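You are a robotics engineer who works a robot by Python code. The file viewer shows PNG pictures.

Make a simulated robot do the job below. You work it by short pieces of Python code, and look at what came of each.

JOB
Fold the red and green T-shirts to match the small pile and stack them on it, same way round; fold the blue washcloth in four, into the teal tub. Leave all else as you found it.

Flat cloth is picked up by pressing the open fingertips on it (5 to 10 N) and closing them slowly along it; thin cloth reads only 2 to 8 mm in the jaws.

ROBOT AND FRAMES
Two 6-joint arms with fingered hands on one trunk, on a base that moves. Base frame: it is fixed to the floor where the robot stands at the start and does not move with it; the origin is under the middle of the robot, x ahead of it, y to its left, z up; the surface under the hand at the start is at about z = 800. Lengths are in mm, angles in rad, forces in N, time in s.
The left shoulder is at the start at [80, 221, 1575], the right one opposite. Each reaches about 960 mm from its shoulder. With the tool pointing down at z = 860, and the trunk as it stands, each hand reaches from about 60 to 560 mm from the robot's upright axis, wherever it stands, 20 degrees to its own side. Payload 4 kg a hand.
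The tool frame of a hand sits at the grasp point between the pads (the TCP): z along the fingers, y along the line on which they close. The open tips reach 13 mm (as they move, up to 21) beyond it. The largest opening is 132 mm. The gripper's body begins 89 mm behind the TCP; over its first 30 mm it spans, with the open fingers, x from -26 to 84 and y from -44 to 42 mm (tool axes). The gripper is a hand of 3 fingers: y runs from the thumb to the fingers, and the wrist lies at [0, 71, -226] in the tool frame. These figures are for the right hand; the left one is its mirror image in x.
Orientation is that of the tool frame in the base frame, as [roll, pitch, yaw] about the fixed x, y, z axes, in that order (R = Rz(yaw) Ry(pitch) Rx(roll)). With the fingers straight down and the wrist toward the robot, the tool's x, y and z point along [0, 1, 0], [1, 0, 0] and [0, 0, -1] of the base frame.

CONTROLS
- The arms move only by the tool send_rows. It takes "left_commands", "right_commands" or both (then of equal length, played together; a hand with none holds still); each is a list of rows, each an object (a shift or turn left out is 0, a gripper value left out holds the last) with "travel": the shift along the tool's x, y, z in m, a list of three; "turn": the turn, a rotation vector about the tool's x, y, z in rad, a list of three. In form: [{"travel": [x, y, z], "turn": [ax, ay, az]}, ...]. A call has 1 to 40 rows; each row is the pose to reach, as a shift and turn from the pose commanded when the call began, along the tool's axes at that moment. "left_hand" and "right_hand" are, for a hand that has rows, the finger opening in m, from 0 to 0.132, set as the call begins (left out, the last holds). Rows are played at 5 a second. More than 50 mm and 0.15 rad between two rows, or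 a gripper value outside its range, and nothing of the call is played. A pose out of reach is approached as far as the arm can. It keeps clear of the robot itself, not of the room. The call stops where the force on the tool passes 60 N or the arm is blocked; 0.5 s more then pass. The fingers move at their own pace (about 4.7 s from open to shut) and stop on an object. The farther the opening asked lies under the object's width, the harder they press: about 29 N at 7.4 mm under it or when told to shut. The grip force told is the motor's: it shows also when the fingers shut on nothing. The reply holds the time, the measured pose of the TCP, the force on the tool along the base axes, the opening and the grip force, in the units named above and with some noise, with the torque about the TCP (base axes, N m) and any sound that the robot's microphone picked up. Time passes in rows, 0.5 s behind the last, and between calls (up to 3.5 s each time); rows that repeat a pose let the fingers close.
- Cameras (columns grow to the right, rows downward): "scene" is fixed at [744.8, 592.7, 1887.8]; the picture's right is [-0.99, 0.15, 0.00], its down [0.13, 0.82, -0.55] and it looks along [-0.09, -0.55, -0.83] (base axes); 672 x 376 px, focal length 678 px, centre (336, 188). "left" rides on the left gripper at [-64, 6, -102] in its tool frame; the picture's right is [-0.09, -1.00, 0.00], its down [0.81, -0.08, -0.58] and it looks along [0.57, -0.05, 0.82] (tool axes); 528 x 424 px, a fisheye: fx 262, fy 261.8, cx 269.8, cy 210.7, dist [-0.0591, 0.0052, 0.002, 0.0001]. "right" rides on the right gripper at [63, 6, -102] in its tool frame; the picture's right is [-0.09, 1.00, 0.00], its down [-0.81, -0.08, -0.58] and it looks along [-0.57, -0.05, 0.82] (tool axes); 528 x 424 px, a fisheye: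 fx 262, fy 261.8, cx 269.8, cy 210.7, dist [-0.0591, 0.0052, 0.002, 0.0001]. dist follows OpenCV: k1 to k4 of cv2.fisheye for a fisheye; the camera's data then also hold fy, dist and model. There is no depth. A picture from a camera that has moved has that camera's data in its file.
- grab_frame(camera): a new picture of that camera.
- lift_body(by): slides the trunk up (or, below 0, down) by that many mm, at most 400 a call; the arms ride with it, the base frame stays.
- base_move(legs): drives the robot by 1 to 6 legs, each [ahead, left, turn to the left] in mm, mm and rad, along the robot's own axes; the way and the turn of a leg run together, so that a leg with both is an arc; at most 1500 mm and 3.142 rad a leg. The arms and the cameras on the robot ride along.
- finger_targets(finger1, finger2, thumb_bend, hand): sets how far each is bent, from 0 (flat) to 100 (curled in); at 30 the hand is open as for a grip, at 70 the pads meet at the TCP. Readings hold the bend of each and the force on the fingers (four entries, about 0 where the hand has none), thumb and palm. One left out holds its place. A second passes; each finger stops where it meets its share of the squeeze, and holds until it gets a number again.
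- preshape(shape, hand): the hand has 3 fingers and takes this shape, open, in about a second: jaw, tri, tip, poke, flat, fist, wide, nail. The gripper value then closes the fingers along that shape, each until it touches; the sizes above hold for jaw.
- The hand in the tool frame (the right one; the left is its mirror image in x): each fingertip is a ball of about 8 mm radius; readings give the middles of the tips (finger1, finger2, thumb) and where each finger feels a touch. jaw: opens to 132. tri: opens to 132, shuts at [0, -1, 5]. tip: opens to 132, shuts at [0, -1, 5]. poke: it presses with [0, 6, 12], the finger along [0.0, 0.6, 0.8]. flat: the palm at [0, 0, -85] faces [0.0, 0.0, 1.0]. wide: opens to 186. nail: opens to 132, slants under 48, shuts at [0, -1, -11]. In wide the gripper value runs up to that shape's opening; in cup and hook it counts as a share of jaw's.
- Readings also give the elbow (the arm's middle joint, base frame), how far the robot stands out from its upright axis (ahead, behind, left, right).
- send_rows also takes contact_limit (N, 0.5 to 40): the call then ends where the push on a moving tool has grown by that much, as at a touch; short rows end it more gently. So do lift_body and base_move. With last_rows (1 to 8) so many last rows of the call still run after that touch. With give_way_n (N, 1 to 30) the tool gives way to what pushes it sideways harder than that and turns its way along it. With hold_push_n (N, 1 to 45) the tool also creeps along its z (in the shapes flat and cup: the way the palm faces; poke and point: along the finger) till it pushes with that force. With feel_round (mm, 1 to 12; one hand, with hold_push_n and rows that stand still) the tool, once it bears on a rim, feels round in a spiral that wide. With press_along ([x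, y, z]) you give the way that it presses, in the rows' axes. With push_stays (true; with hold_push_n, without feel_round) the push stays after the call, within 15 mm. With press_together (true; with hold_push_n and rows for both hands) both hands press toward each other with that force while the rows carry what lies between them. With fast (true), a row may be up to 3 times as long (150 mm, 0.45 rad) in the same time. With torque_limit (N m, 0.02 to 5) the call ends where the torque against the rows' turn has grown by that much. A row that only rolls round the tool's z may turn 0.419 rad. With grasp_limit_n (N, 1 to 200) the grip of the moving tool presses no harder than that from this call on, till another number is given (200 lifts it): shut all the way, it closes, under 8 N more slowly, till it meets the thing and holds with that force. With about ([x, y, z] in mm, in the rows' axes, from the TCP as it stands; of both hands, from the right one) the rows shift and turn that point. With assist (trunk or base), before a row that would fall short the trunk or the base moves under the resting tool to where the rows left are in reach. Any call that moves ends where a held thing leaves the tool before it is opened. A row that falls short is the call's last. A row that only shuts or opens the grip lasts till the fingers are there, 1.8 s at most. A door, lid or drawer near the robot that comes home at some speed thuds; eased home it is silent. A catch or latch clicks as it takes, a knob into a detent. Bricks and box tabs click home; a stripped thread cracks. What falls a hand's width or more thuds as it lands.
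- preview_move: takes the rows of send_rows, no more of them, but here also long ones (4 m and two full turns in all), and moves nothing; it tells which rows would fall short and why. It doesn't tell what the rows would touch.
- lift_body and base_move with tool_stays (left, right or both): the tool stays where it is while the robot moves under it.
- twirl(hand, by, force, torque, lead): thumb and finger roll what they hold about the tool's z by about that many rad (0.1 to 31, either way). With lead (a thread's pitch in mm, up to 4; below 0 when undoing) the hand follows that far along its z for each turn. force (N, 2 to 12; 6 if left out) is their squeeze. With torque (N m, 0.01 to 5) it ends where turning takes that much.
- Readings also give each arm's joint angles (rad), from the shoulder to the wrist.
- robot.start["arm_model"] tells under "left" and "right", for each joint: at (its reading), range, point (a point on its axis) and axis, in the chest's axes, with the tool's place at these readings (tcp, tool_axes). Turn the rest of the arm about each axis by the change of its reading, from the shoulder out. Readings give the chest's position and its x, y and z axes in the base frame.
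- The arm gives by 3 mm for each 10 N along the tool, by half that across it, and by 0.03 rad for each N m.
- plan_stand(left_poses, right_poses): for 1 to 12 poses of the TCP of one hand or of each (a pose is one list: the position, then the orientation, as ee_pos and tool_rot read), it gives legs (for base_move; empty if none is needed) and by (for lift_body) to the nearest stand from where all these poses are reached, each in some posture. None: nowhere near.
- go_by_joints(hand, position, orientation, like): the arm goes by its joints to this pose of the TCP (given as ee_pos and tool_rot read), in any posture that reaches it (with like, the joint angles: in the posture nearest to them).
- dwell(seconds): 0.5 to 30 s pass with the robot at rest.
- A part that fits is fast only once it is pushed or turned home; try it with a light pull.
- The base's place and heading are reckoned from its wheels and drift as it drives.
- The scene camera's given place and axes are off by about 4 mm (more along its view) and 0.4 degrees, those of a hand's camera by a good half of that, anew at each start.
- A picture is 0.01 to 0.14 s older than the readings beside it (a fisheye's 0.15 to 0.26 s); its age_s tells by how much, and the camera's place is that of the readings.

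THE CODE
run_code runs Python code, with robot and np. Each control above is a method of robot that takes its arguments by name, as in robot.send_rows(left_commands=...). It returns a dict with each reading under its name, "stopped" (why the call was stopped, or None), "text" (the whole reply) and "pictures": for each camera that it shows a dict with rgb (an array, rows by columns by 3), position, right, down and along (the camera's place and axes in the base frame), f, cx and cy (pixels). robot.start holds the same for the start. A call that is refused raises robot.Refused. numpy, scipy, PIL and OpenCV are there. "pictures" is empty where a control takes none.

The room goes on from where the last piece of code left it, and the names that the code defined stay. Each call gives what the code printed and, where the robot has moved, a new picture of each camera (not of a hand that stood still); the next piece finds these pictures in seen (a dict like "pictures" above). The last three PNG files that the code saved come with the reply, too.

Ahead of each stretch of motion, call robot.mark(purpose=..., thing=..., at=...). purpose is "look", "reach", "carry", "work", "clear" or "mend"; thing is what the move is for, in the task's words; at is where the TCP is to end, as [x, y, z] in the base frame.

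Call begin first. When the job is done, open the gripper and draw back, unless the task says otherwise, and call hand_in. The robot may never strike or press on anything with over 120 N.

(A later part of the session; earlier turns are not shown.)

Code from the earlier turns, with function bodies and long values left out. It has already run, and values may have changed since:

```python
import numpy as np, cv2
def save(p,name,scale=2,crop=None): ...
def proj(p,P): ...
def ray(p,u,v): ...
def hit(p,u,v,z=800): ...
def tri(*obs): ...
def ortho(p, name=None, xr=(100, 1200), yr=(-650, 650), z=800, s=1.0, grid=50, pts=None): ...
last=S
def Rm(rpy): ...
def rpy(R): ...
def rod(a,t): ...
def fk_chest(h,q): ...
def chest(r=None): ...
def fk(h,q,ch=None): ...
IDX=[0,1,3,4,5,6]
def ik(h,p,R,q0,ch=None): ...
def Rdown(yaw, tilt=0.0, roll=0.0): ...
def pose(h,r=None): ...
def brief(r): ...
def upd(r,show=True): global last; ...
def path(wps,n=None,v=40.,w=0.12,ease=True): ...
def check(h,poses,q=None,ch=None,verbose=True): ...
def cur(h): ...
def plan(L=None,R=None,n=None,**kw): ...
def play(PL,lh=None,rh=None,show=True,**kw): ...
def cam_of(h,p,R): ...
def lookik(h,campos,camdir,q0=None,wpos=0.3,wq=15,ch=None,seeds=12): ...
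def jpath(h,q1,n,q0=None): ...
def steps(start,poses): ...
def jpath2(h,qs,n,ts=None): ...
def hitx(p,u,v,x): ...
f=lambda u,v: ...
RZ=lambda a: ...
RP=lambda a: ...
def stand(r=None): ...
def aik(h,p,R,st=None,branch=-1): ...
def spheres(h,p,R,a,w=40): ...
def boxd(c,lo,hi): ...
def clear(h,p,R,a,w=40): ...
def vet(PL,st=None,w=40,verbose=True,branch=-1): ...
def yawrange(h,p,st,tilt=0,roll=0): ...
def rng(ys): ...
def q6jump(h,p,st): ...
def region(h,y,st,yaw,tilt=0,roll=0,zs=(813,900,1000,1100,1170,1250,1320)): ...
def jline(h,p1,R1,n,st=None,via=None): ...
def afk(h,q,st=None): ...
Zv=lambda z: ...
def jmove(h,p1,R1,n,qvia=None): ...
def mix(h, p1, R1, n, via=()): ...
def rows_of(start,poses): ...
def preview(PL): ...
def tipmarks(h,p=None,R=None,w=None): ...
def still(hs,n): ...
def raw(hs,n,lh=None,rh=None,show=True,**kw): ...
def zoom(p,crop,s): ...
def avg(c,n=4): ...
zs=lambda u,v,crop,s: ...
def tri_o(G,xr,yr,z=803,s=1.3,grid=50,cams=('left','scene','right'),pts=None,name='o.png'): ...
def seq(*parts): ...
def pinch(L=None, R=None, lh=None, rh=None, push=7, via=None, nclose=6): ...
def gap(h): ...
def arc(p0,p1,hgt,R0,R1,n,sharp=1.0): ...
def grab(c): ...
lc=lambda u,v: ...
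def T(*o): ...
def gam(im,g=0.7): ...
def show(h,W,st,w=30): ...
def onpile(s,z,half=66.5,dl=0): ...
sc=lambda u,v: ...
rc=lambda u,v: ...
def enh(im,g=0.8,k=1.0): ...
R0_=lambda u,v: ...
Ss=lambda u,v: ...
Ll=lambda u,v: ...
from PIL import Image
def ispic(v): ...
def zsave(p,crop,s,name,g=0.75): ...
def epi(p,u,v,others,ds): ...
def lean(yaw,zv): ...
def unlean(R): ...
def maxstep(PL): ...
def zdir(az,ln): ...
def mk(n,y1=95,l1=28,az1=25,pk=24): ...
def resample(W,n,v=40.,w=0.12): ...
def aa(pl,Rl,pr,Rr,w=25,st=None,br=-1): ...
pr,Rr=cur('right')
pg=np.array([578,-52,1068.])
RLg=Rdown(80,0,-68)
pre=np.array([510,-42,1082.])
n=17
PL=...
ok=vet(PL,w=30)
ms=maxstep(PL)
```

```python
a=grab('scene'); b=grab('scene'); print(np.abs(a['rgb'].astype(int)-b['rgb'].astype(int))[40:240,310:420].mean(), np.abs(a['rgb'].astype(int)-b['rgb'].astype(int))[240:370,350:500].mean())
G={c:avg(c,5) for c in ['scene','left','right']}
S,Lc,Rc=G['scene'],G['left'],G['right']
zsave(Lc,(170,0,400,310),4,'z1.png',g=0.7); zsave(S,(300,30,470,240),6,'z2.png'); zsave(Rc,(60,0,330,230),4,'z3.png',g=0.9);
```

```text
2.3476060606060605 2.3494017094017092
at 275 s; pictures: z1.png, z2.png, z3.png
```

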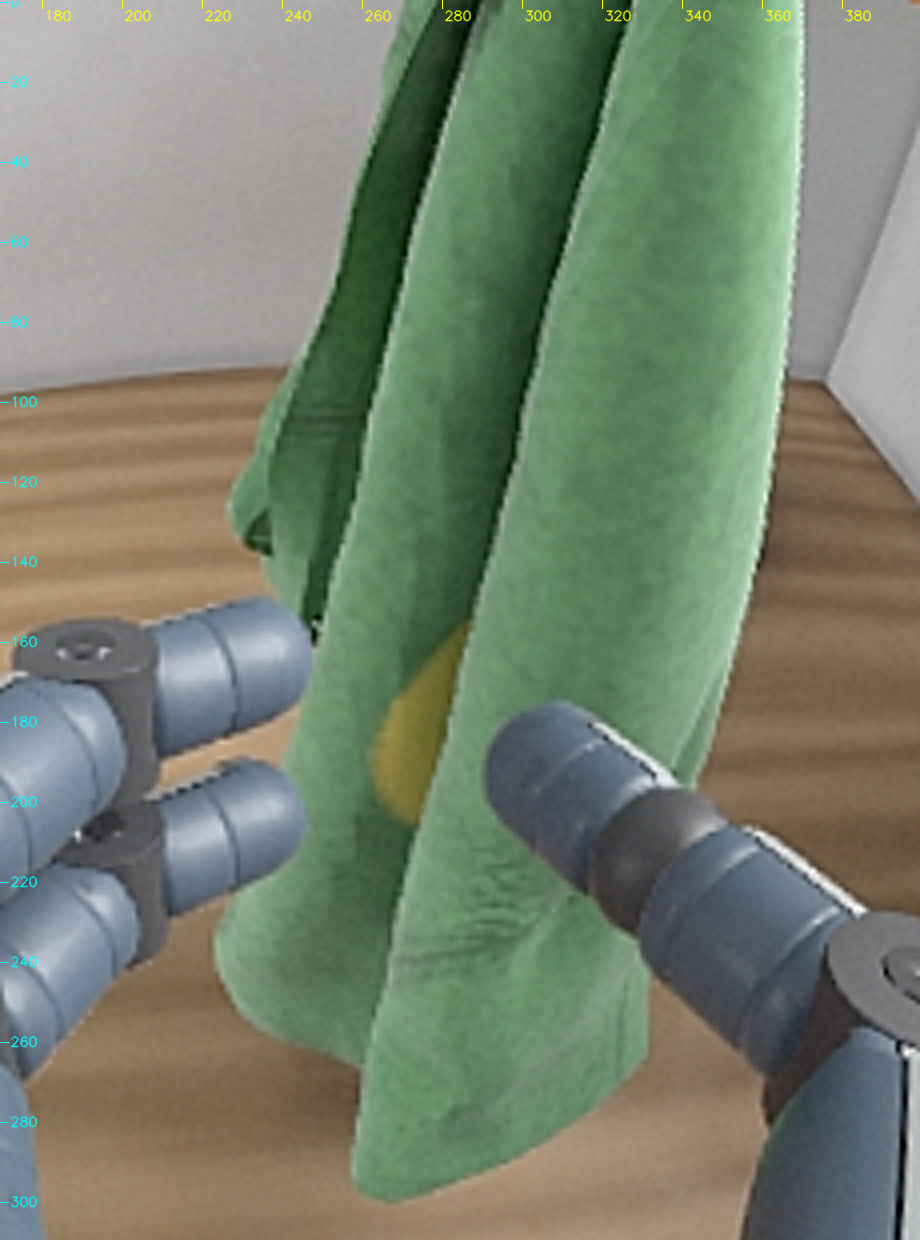

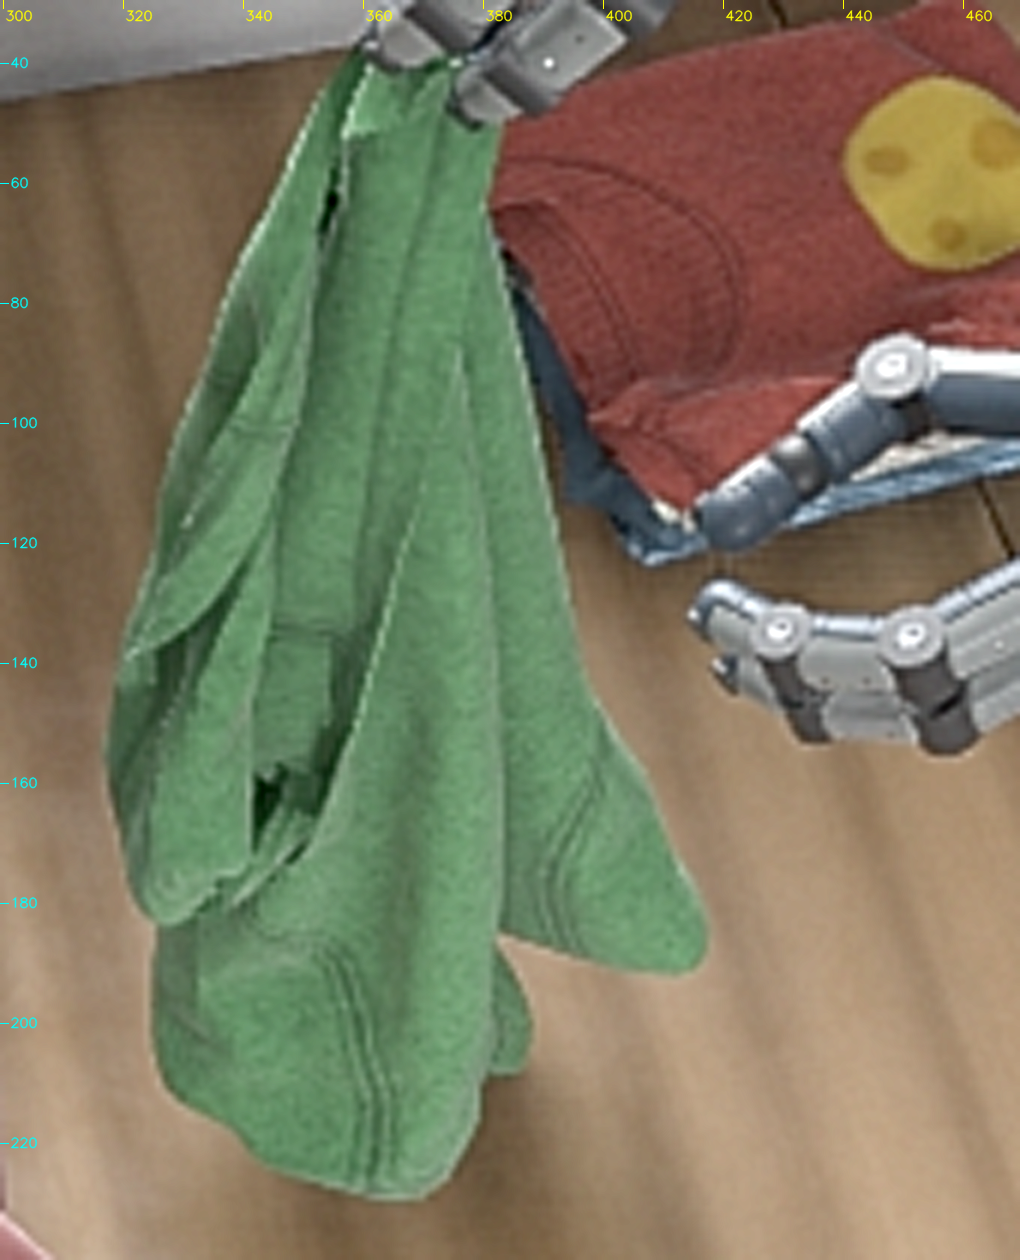

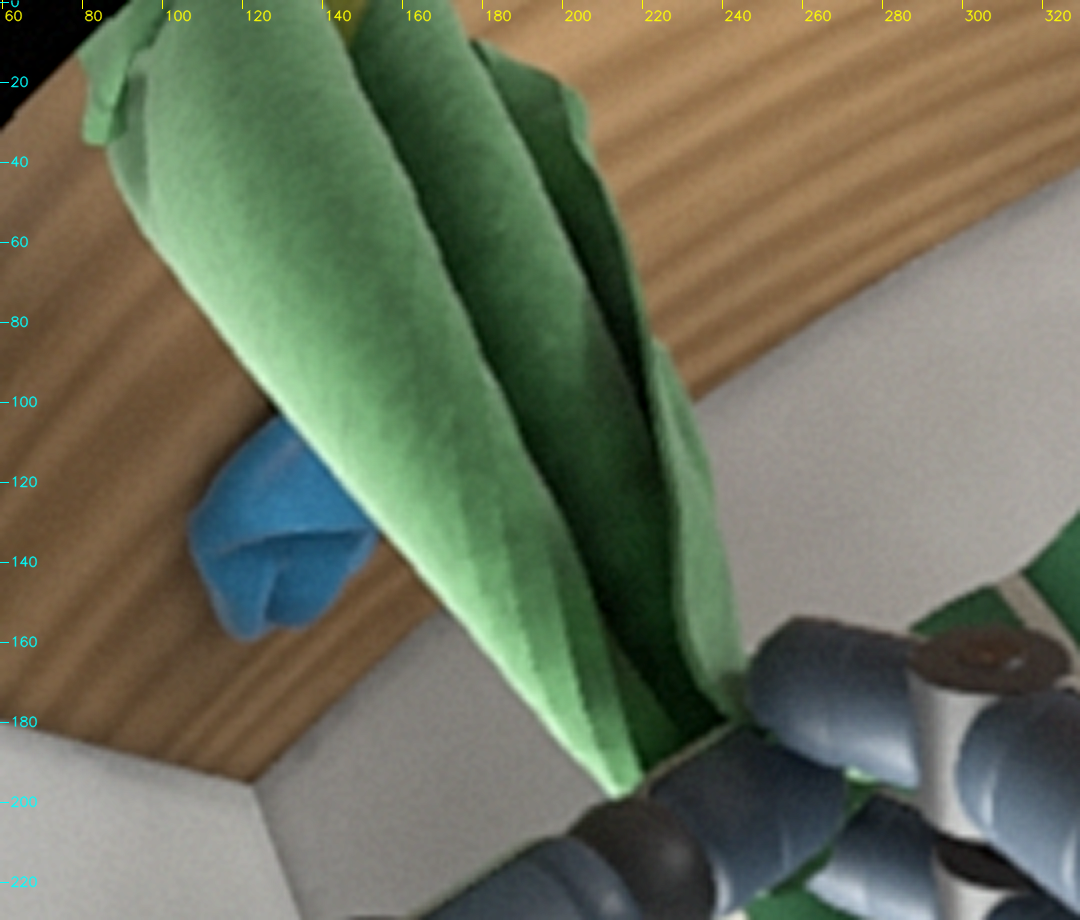

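```python
print('L seam end'); cL=T((Lc,239,104),(S,359,135)); print(proj(Rc,cL).round(), np.linalg.norm(cL-cur('right')[0]))
epi(Lc,239,104,[S,Rc],range(170,250,10))
print('seam outer (261,104)'); epi(Lc,261,104,[S,Rc],range(170,250,10))
print('scene seam inside (345,134)'); epi(S,345,134,[Lc,Rc],range(990,1090,10))
print('back hem scene (343,134)'); epi(S,342,135,[Lc,Rc],range(960,1060,10))
```

```text
L seam end
[ 613.  -39. 1069.] [5.2 5.2]
[199.  28.] 184.38615194836865
170 [ 582.  -33. 1085.] [[381.0, 132.0], [198.0, 9.0]]
180 [ 590.  -33. 1080.] [[376.0, 135.0], [199.0, 13.0]]
190 [ 599.  -34. 1074.] [[370.0, 137.0], [200.0, 18.0]]
200 [ 607.  -34. 1068.] [[365.0, 140.0], [201.0, 22.0]]
210 [ 615.  -35. 1063.] [[359.0, 143.0], [202.0, 26.0]]
220 [ 624.  -35. 1057.] [[353.0, 145.0], [202.0, 30.0]]
230 [ 632.  -36. 1052.] [[348.0, 148.0], [203.0, 33.0]]
240 [ 640.  -36. 1046.] [[343.0, 150.0], [204.0, 36.0]]
seam outer (261,104)
170 [ 581.  -47. 1085.] [[380.0, 124.0], [182.0, 17.0]]
180 [ 589.  -48. 1080.] [[375.0, 127.0], [183.0, 22.0]]
190 [ 597.  -50. 1074.] [[369.0, 129.0], [184.0, 26.0]]
200 [ 606.  -51. 1069.] [[364.0, 131.0], [185.0, 31.0]]
210 [ 614.  -52. 1063.] [[358.0, 133.0], [186.0, 35.0]]
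220 [ 622.  -54. 1058.] [[353.0, 136.0], [186.0, 39.0]]
230 [ 630.  -55. 1052.] [[347.0, 138.0], [187.0, 42.0]]
240 [ 638.  -56. 1047.] [[342.0, 140.0], [188.0, 46.0]]
scene seam inside (345,134)
990 [ 640.  -18. 1110.] [[217.0, 42.0], [247.0, 53.0]]
1000 [ 639.  -24. 1102.] [[225.0, 50.0], [237.0, 52.0]]
1010 [ 638.  -30. 1094.] [[233.0, 59.0], [227.0, 51.0]]
1020 [ 637.  -36. 1086.] [[240.0, 67.0], [218.0, 50.0]]
1030 [ 636.  -43. 1078.] [[247.0, 76.0], [209.0, 49.0]]
1040 [ 635.  -49. 1071.] [[254.0, 84.0], [200.0, 49.0]]
1050 [ 634.  -55. 1063.] [[261.0, 92.0], [192.0, 48.0]]
1060 [ 633.  -61. 1055.] [[268.0, 100.0], [184.0, 48.0]]
1070 [ 632.  -67. 1047.] [[274.0, 108.0], [176.0, 48.0]]
1080 [ 631.  -73. 1039.] [[280.0, 115.0], [169.0, 48.0]]
back hem scene (343,134)
960 [6.480e+02 1.000e+00 1.133e+03] [[194.0, 17.0], [279.0, 61.0]]
970 [ 647.   -6. 1125.] [[201.0, 25.0], [269.0, 59.0]]
980 [ 646.  -12. 1117.] [[209.0, 33.0], [258.0, 57.0]]
990 [ 645.  -18. 1109.] [[217.0, 41.0], [248.0, 55.0]]
1000 [ 644.  -24. 1101.] [[225.0, 50.0], [238.0, 54.0]]
1010 [ 643.  -30. 1093.] [[232.0, 58.0], [229.0, 53.0]]
1020 [ 642.  -36. 1085.] [[239.0, 66.0], [219.0, 52.0]]
1030 [ 641.  -42. 1078.] [[247.0, 74.0], [211.0, 51.0]]
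1040 [ 640.  -48. 1070.] [[253.0, 83.0], [202.0, 51.0]]
1050 [ 639.  -54. 1062.] [[260.0, 90.0], [194.0, 50.0]]
at 275 s; pictures: none, as the robot has not moved
```

```python
RLg=Rdown(27,0,-70); print(RLg[:,2]); cL=np.array([609,-35,1067.]); pre=cL-RLg[:,2]*34
n=11
PL={'left':path([cur('left'),(np.array([540,0,1082.]),Rdown(55,0,-69)),(pre,RLg)],n=n)}
ok=vet(PL,w=22); ms=maxstep(PL); print(pre,ok,ms)
if ok and ms['left'][1]<0.149 and preview(PL):
    robot.mark(purpose='reach',thing='green T-shirt (hem corner)',at=[float(v) for v in pre.round()])
    r=play(PL)
    G={c:avg(c,5) for c in ['scene','left','right']}
    S,Lc,Rc=G['scene'],G['left'],G['right']
    zsave(Lc,(150,20,400,280),4,'z1.png',g=0.7); zsave(S,(320,80,440,220),7,'z2.png'); zsave(Rc,(130,0,330,150),5,'z3.png',g=0.9);
```

```text
[ 0.42661152 -0.83727226 -0.34202014]
left n 11 margin 0.44 (row 10 joint 5) Dmax 649 jump 0.36 {'towel': 100, 'wallR': 452, 'wallF': 436, 'counter': 246, 'table': 273} qend [-0.22  0.34  1.11  1.3  -1.57  0.11]
 arm-arm 78 at row 0
[ 594.49520823   -6.5327433  1078.62868487] True {'left': (np.float64(13.2), 0.096)}
preview: ['every row is in reach']
t=277.9 stopped=None
 l p=[594.7, -6.4, 1078.6] rpy=[-3.136, 1.231, 2.045] F=[-0.4, 3.1, -2.6] w=22.3 g=0.0 q=[-0.22, 0.32, 0.0, 1.14, 1.31, -1.57, 0.11]
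 r p=[590.2, -69.4, 1250.1] rpy=[2.527, 0.609, 2.594] F=[2.8, -1.5, 1.3] w=0.0 g=29.1 q=[-0.14, 0.17, 0.0, 2.22, -0.47, -1.91, -1.12]
 base [-0.5, 108.4, -0.006] chest [4.4, 106.3, 1575.4]
 left joints allow a turn about the tool's z of: [6.109, -3.316]
at 279 s; pictures: scene, left, z1.png, z2.png, z3.png
```

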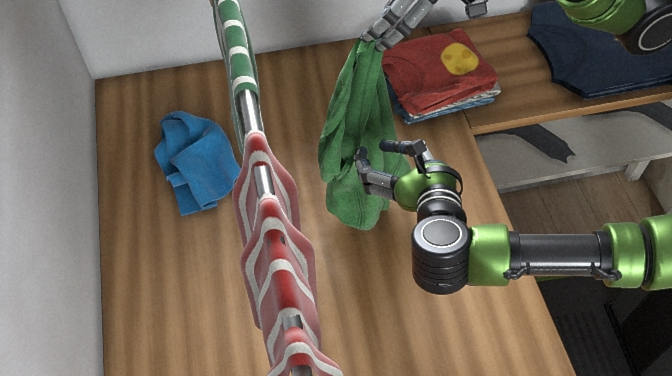

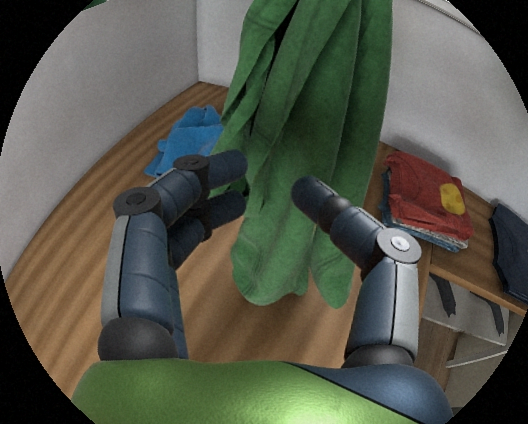

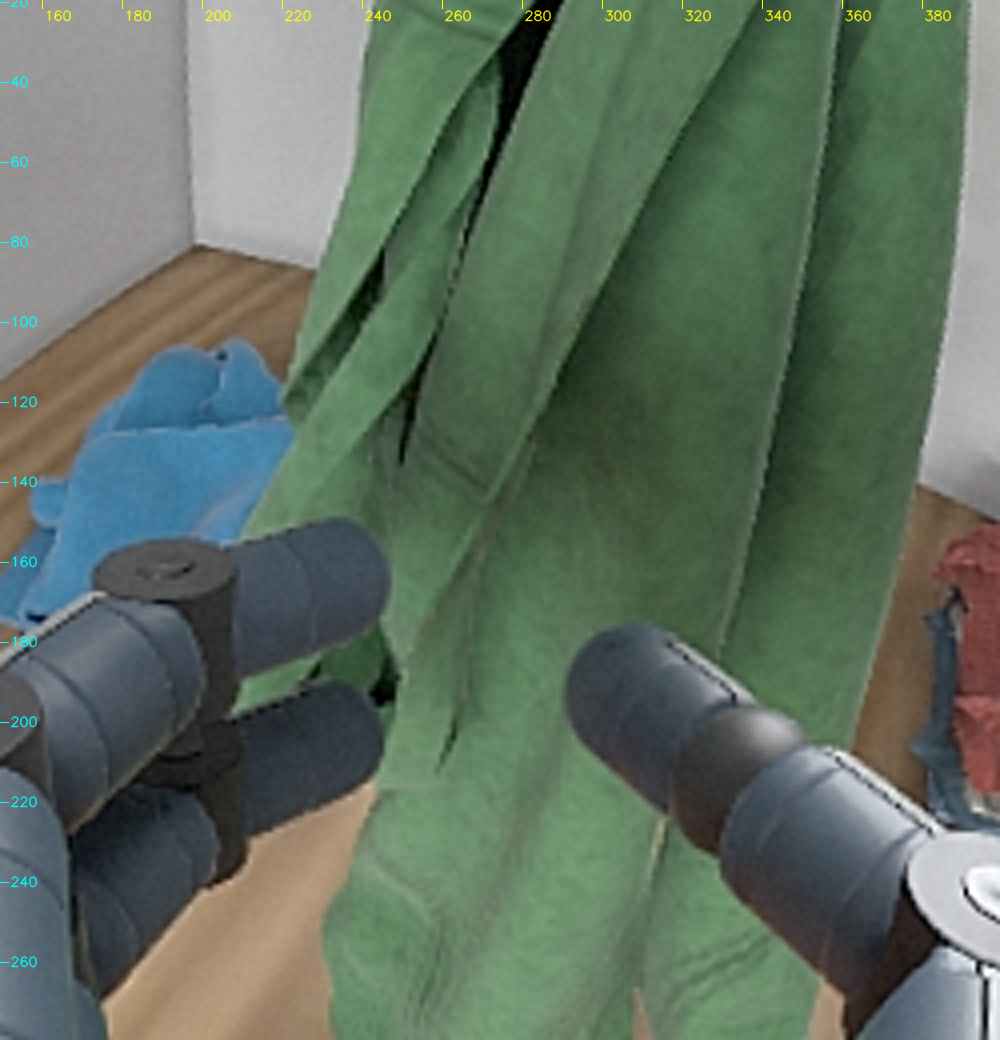

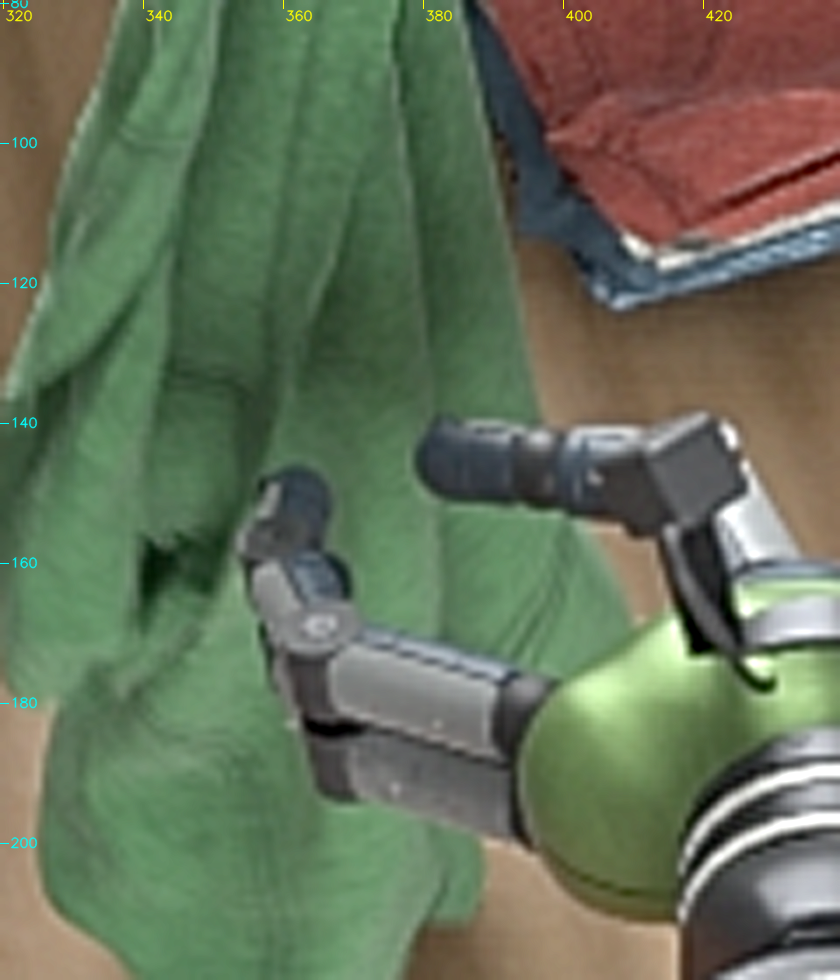

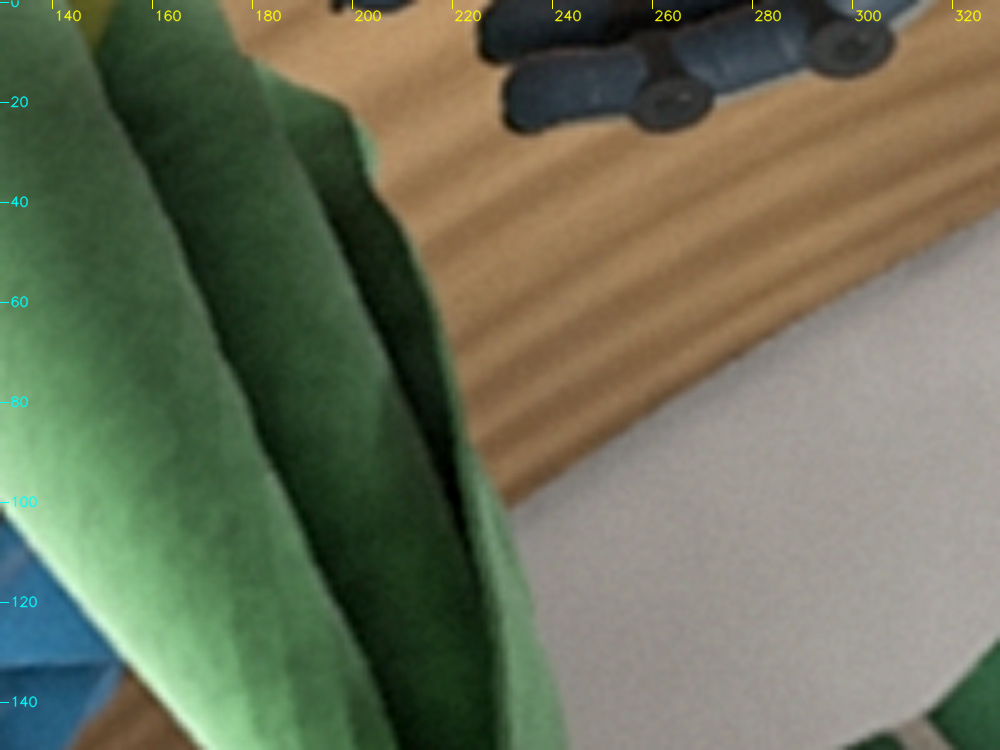

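```python
Lold=Gp2=None
```

```text
at 279 s; pictures: none, as the robot has not moved
```

```python
epi(Lc,274,143,[S,Rc],range(130,190,8))
print('inner seam (254,132)'); epi(Lc,254,132,[S,Rc],range(140,210,8))
print(last['left_fingertips'])
```

```text
130 [ 606.  -30. 1090.] [[367.0, 133.0], [213.0, 26.0]]
138 [ 608.  -36. 1085.] [[364.0, 133.0], [206.0, 29.0]]
146 [ 610.  -41. 1080.] [[362.0, 132.0], [200.0, 33.0]]
154 [ 613.  -47. 1075.] [[359.0, 131.0], [194.0, 36.0]]
162 [ 615.  -53. 1070.] [[357.0, 131.0], [188.0, 39.0]]
170 [ 618.  -58. 1065.] [[355.0, 130.0], [182.0, 42.0]]
178 [ 620.  -64. 1060.] [[353.0, 130.0], [177.0, 44.0]]
186 [ 623.  -70. 1054.] [[350.0, 129.0], [172.0, 47.0]]
inner seam (254,132)
140 [ 620.  -35. 1088.] [[356.0, 133.0], [213.0, 38.0]]
148 [ 623.  -41. 1083.] [[354.0, 132.0], [207.0, 42.0]]
156 [ 626.  -46. 1078.] [[351.0, 132.0], [201.0, 45.0]]
164 [ 629.  -52. 1073.] [[348.0, 131.0], [196.0, 48.0]]
172 [ 632.  -57. 1068.] [[346.0, 130.0], [191.0, 51.0]]
180 [ 635.  -63. 1063.] [[343.0, 130.0], [186.0, 54.0]]
188 [ 638.  -68. 1058.] [[341.0, 129.0], [181.0, 57.0]]
196 [ 642.  -74. 1054.] [[338.0, 129.0], [177.0, 60.0]]
204 [ 645.  -79. 1049.] [[336.0, 128.0], [173.0, 62.0]]
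[[-12.1, 18.2, 4.8], [12.3, 17.9, 5.2], [-0.3, -19.7, 4.2]]
at 279 s; pictures: none, as the robot has not moved
```

```python
tg=np.array([614.5,-45,1078.])
PL=plan(L=[(tg,RLg)],n=4); vet(PL,w=22)
robot.mark(purpose='reach',thing='green T-shirt (hem corner)',at=[614,-45,1078])
r=play(PL,show=False)
Gb={'left':grab('left')}
r=raw(('left',),6,lh=0)
G={c:avg(c,4) for c in ['scene','left','right']}
S,Lc,Rc=G['scene'],G['left'],G['right']
a=zsave(Gb['left'],(170,60,380,290),4,None,g=0.7); b=zsave(Lc,(170,60,380,290),4,None,g=0.7); Image.fromarray(np.hstack([a,b])).save('z1.png'); zsave(S,(310,80,430,220),7,'z2.png');
```

```text
left n 4 margin 0.45 (row 0 joint 5) Dmax 671 jump 0.05 {'towel': 82, 'wallR': 454, 'wallF': 418, 'counter': 301, 'table': 272} qend [-0.29  0.44  0.96  1.31 -1.49  0.07]
 arm-arm 78 at row 3
t=282.7 stopped=None
 l p=[614.5, -45.0, 1078.1] rpy=[-3.141, 1.229, 2.041] F=[-1.3, 2.3, -2.5] w=0.0 g=29.2 q=[-0.29, 0.42, 0.0, 0.99, 1.32, -1.49, 0.07]
 r p=[589.9, -69.8, 1250.0] rpy=[2.527, 0.609, 2.596] F=[2.8, -1.5, 1.4] w=0.0 g=29.6 q=[-0.14, 0.17, 0.0, 2.22, -0.47, -1.91, -1.12]
 base [-0.5, 108.4, -0.006] chest [4.3, 106.2, 1575.4]
 left joints allow a turn about the tool's z of: [3.316, -2.443]
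at 283 s; pictures: scene, left, z1.png, z2.png
```

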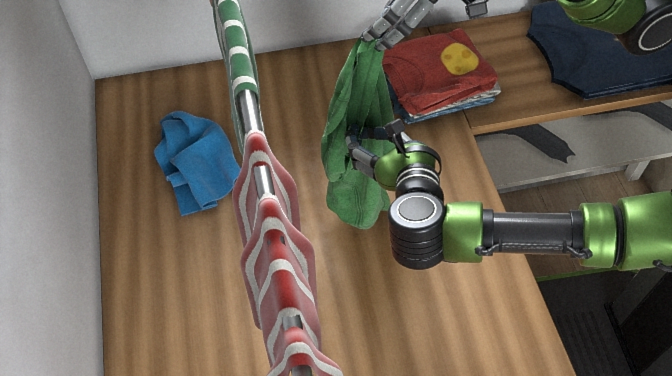

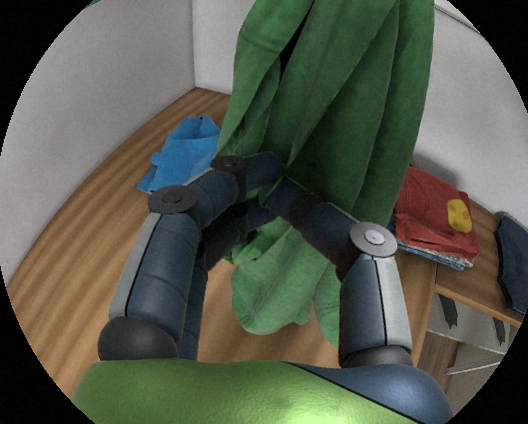

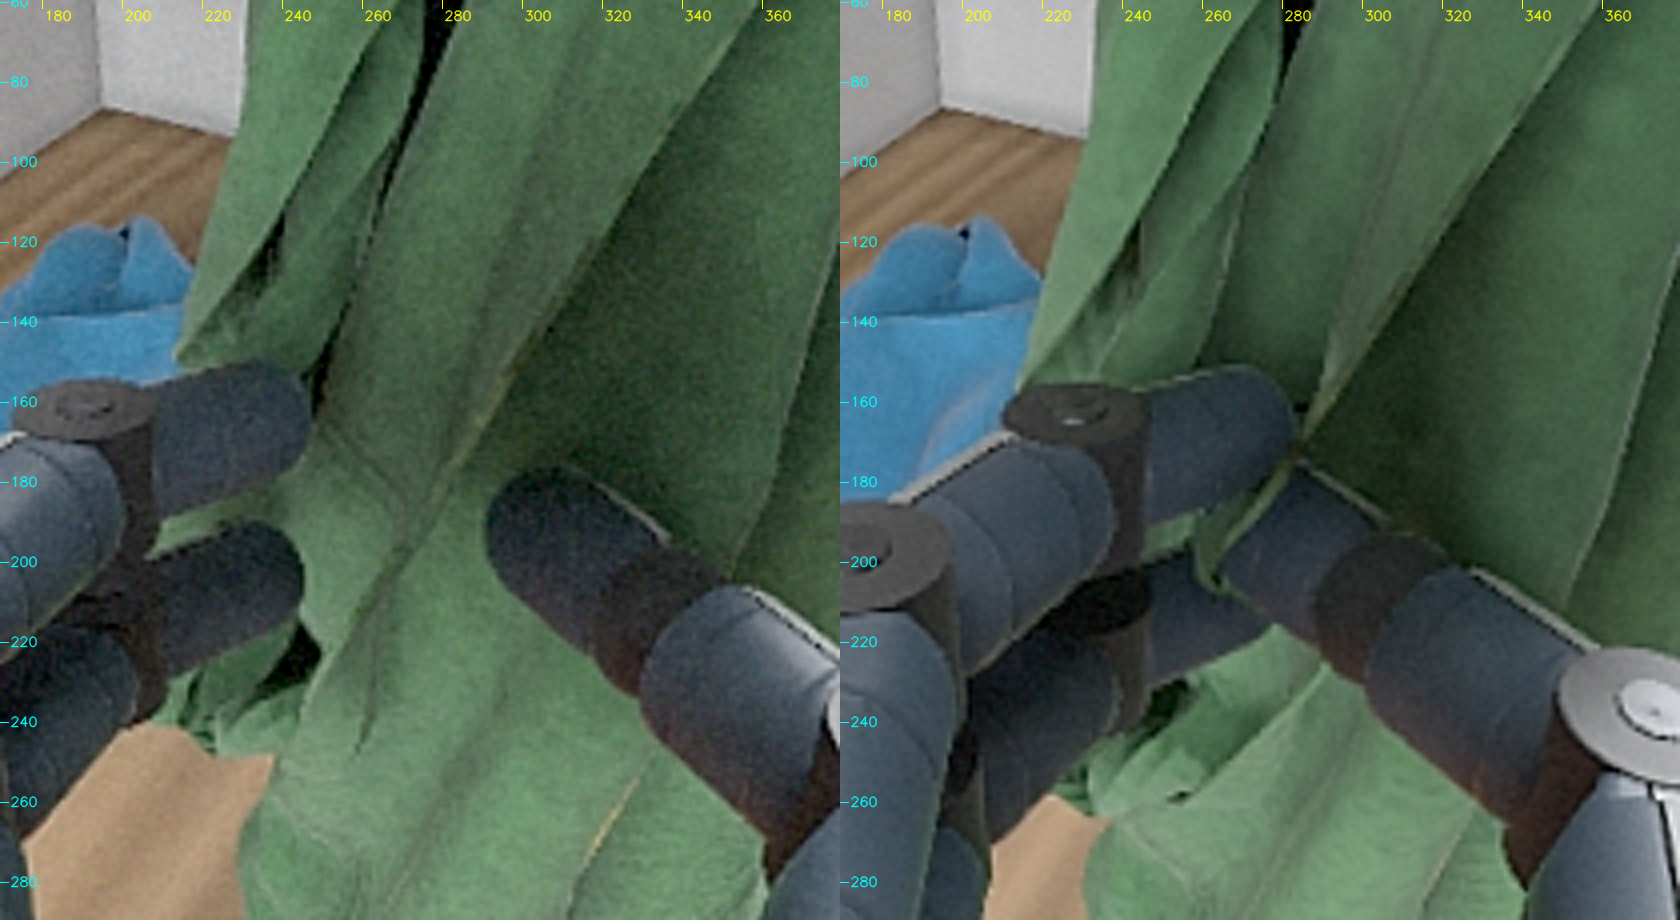

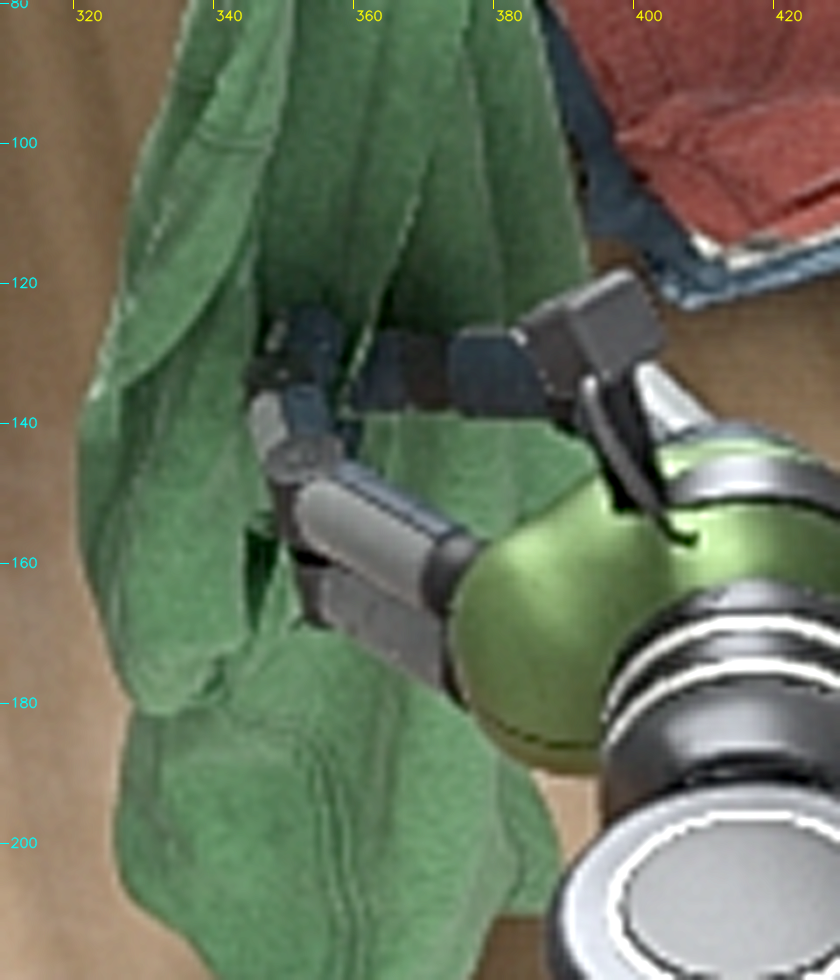

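```python
pL0,RL0=cur('left'); pR0,RR0=cur('right')
yl0,zl0=unlean(RL0); yr0,zr0=unlean(RR0); print(yl0,zl0,yr0,zr0)
def ease(n):
    e=np.ones(n); e[0]=e[-1]=.45; e[1]=e[-2]=.85; return np.cumsum(e)/e.sum()
def mkhand(n,yl1=-70,azl=-25,lnl=50,yr1=45,azr=40,lnr=60):
    L=[];Rr=[]
    M0=(pL0+pR0)/2; M1=np.array([548,48,1195.]); d0=pL0-pR0; a0=np.degrees(np.arctan2(d0[2],d0[1])); D0=np.hypot(d0[1],d0[2])
    for t in ease(n):
        a=np.radians(a0+(60-a0)*t); D=np.interp(t,[0,.2,1],[D0,162,160]); d=np.array([d0[0]*(1-t),D*np.cos(a),D*np.sin(a)]); M=M0+(M1-M0)*t
        L.append((M+d/2,lean(yl0+(yl1-yl0)*t,zdir(-63+(azl+63)*t,np.interp(t,[0,.6,1],[70,66,lnl])))))
        Rr.append((M-d/2,lean(yr0+(yr1-yr0)*t,zdir(20+(azr-20)*t,48+(lnr-48)*t))))
    return {'left':L,'right':Rr}
PL=mkhand(18); print(vet(PL,w=0),maxstep(PL)); print(PL['left'][-1][0],PL['right'][-1][0]); print([round(aik('left',p,R)['q'][5],2) for p,R in PL['left']])
```

```text
27.00000000000001 [ 0.42661152 -0.83727226 -0.34202014] 70.0 [ 0.69832771  0.2541705  -0.66913061]
left n 18 margin -0.06 (row 17 joint 5) Dmax 662 jump 0.13 {'towel': 86, 'wallR': 467, 'wallF': 423, 'counter': 262, 'table': 275} qend [-0.61  0.25  2.14 -0.6  -2.07 -0.78]
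right n 18 margin 0.11 (row 0 joint 5) Dmax 442 jump 0.05 {'towel': 130, 'wallR': 336, 'wallF': 471, 'counter': 506, 'table': 293} qend [-0.08 -0.06  2.04  0.16 -1.66 -0.64]
 arm-arm 87 at row 0
False {'left': (np.float64(19.4), 0.136), 'right': (np.float64(16.4), 0.042)}
[ 548.          88.        1264.2820323] [ 548.           8.        1125.7179677]
[np.float64(-1.5), np.float64(-1.51), np.float64(-1.53), np.float64(-1.55), np.float64(-1.57), np.float64(-1.59), np.float64(-1.61), np.float64(-1.63), np.float64(-1.66), np.float64(-1.68), np.float64(-1.72), np.float64(-1.79), np.float64(-1.86), np.float64(-1.93), np.float64(-1.99), np.float64(-2.03), np.float64(-2.06), np.float64(-2.07)]
at 283 s; pictures: none, as the robot has not moved
```

```python
PL=mkhand(19,yl1=-72,lnl=57); ok=vet(PL,w=0); ms=maxstep(PL); print(ok,ms)
if ok and ms['left'][1]<0.149 and preview(PL):
    robot.mark(purpose='work',thing='green T-shirt (hang it from one hem corner)',at=[548,88,1264])
    r=play(PL)
    G={c:avg(c,3) for c in ['scene','left','right']}
```

```text
left n 19 margin 0.09 (row 18 joint 5) Dmax 662 jump 0.13 {'towel': 86, 'wallR': 466, 'wallF': 423, 'counter': 262, 'table': 275} qend [-0.62  0.17  2.19 -0.61 -1.92 -0.72]
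right n 19 margin 0.11 (row 0 joint 5) Dmax 442 jump 0.04 {'towel': 130, 'wallR': 336, 'wallF': 471, 'counter': 506, 'table': 293} qend [-0.08 -0.06  2.04  0.16 -1.66 -0.64]
 arm-arm 87 at row 0
True {'left': (np.float64(18.4), 0.128), 'right': (np.float64(15.5), 0.04)}
preview: ['every row is in reach']
t=287.5 stopped=None
 l p=[547.8, 88.2, 1264.5] rpy=[2.325, -0.659, 0.609] F=[-0.3, 2.6, -2.5] w=0.0 g=29.1 q=[-0.63, 0.16, 0.0, 2.2, -0.61, -1.92, -0.71]
 r p=[548.3, 8.1, 1126.5] rpy=[2.097, 0.081, 2.314] F=[3.8, -1.3, 3.5] w=0.0 g=28.6 q=[-0.08, -0.07, 0.0, 2.05, 0.15, -1.66, -0.64]
 base [-0.5, 108.4, -0.006] chest [3.2, 106.2, 1575.4]
 left joints allow a turn about the tool's z of: [2.094, -0.175] | right joints allow a turn about the tool's z of: [3.84, -1.92]
at 289 s; pictures: scene, right, left
```

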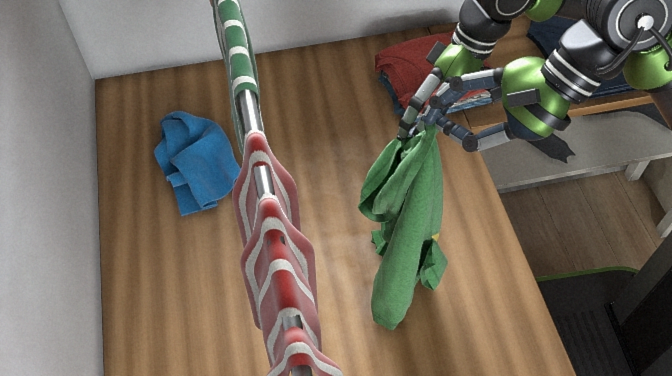

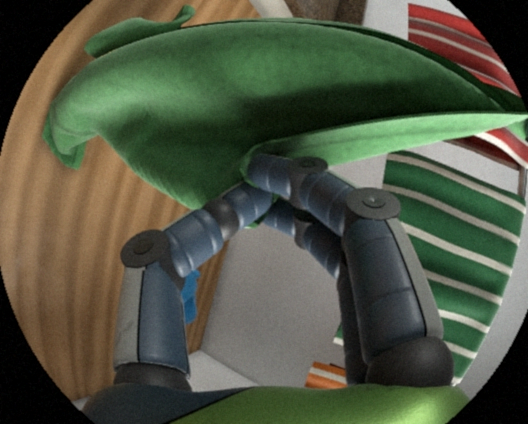

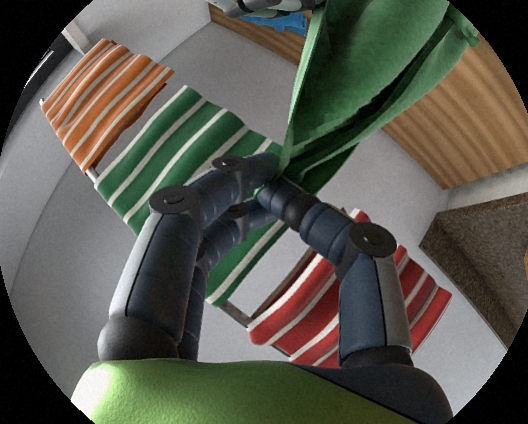

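```python
pR0,RR0=cur('right'); RRv=Rdown(-35,0,75); pv=np.array([485,-75,985.])
W=path([(pR0,RR0),(pR0-RR0[:,2]*35,RR0),(np.array([490,-70,1080.]),lean(5,zdir(48,68))),(pv,RRv)],n=17)
PL={'right':[(pR0,RR0)]*3+W}
ok=vet(PL,w=40); ms=maxstep(PL); print(ok,ms)
if ok and ms['right'][1]<0.149 and preview(PL):
    robot.mark(purpose='reach',thing='green T-shirt (other hem corner)',at=[485,-75,985])
    r=play(PL,rh=40)
    G={c:avg(c,3) for c in ['scene','left','right']}
    G={c:avg(c,5) for c in ['scene','left','right']}
    S,Lc,Rc=G['scene'],G['left'],G['right']
    zsave(Rc,(100,0,450,330),3,'z1.png',g=0.8); zsave(S,(330,100,480,340),5,'z2.png'); zsave(Lc,(250,0,528,220),4,'z3.png',g=0.7);
```

```text
right n 20 margin -0.01 (row 19 joint 5) Dmax 657 jump 0.12 {'towel': 159, 'wallR': 172, 'wallF': 499, 'counter': 507, 'table': 131} qend [ 0.48  0.12  1.06  1.13 -2.01 -0.38]
 arm-arm 81 at row 0
False {'right': (np.float64(20.4), 0.109)}
at 289 s; pictures: none, as the robot has not moved
```

```python
RRv=Rdown(-48,0,75); pv=np.array([475,-45,985.])
W=path([(pR0,RR0),(pR0-RR0[:,2]*35,RR0),(np.array([485,-55,1080.]),lean(0,zdir(42,68))),(pv,RRv)],n=18)
PL={'right':[(pR0,RR0)]*3+W}
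ok=vet(PL,w=40); ms=maxstep(PL); print(ok,ms)
if ok and ms['right'][1]<0.149 and preview(PL):
    robot.mark(purpose='reach',thing='green T-shirt (other hem corner)',at=[475,-45,985])
    r=play(PL,rh=40)
    G={c:avg(c,3) for c in ['scene','left','right']}
    G={c:avg(c,5) for c in ['scene','left','right']}
    S,Lc,Rc=G['scene'],G['left'],G['right']
    zsave(Rc,(100,0,450,330),3,'z1.png',g=0.8); zsave(S,(330,100,480,340),5,'z2.png'); zsave(Lc,(250,0,528,220),4,'z3.png',g=0.7);
```

```text
right n 21 margin 0.20 (row 14 joint 5) Dmax 617 jump 0.09 {'towel': 159, 'wallR': 223, 'wallF': 499, 'counter': 494, 'table': 131} qend [ 0.42 -0.09  1.3   1.27 -1.78 -0.25]
 arm-arm 81 at row 0
True {'right': (np.float64(20.0), 0.107)}
preview: ['every row is in reach']
t=295.4 stopped=None
 l p=[547.5, 88.2, 1264.7] rpy=[2.326, -0.657, 0.609] F=[-1.0, 2.9, -1.9] w=0.0 g=29.0 q=[-0.63, 0.16, 0.0, 2.2, -0.61, -1.92, -0.71]
 r p=[475.8, -45.3, 985.8] rpy=[3.128, -1.312, 0.746] F=[4.8, -1.5, 2.5] w=40.6 g=0.1 q=[0.42, -0.1, 0.0, 1.32, 1.27, -1.78, -0.25]
 base [-0.5, 108.4, -0.006] chest [2.8, 105.8, 1575.4]
 right joints allow a turn about the tool's z of: [3.142, -2.618]
at 296 s; pictures: scene, right, z1.png, z2.png, z3.png
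```

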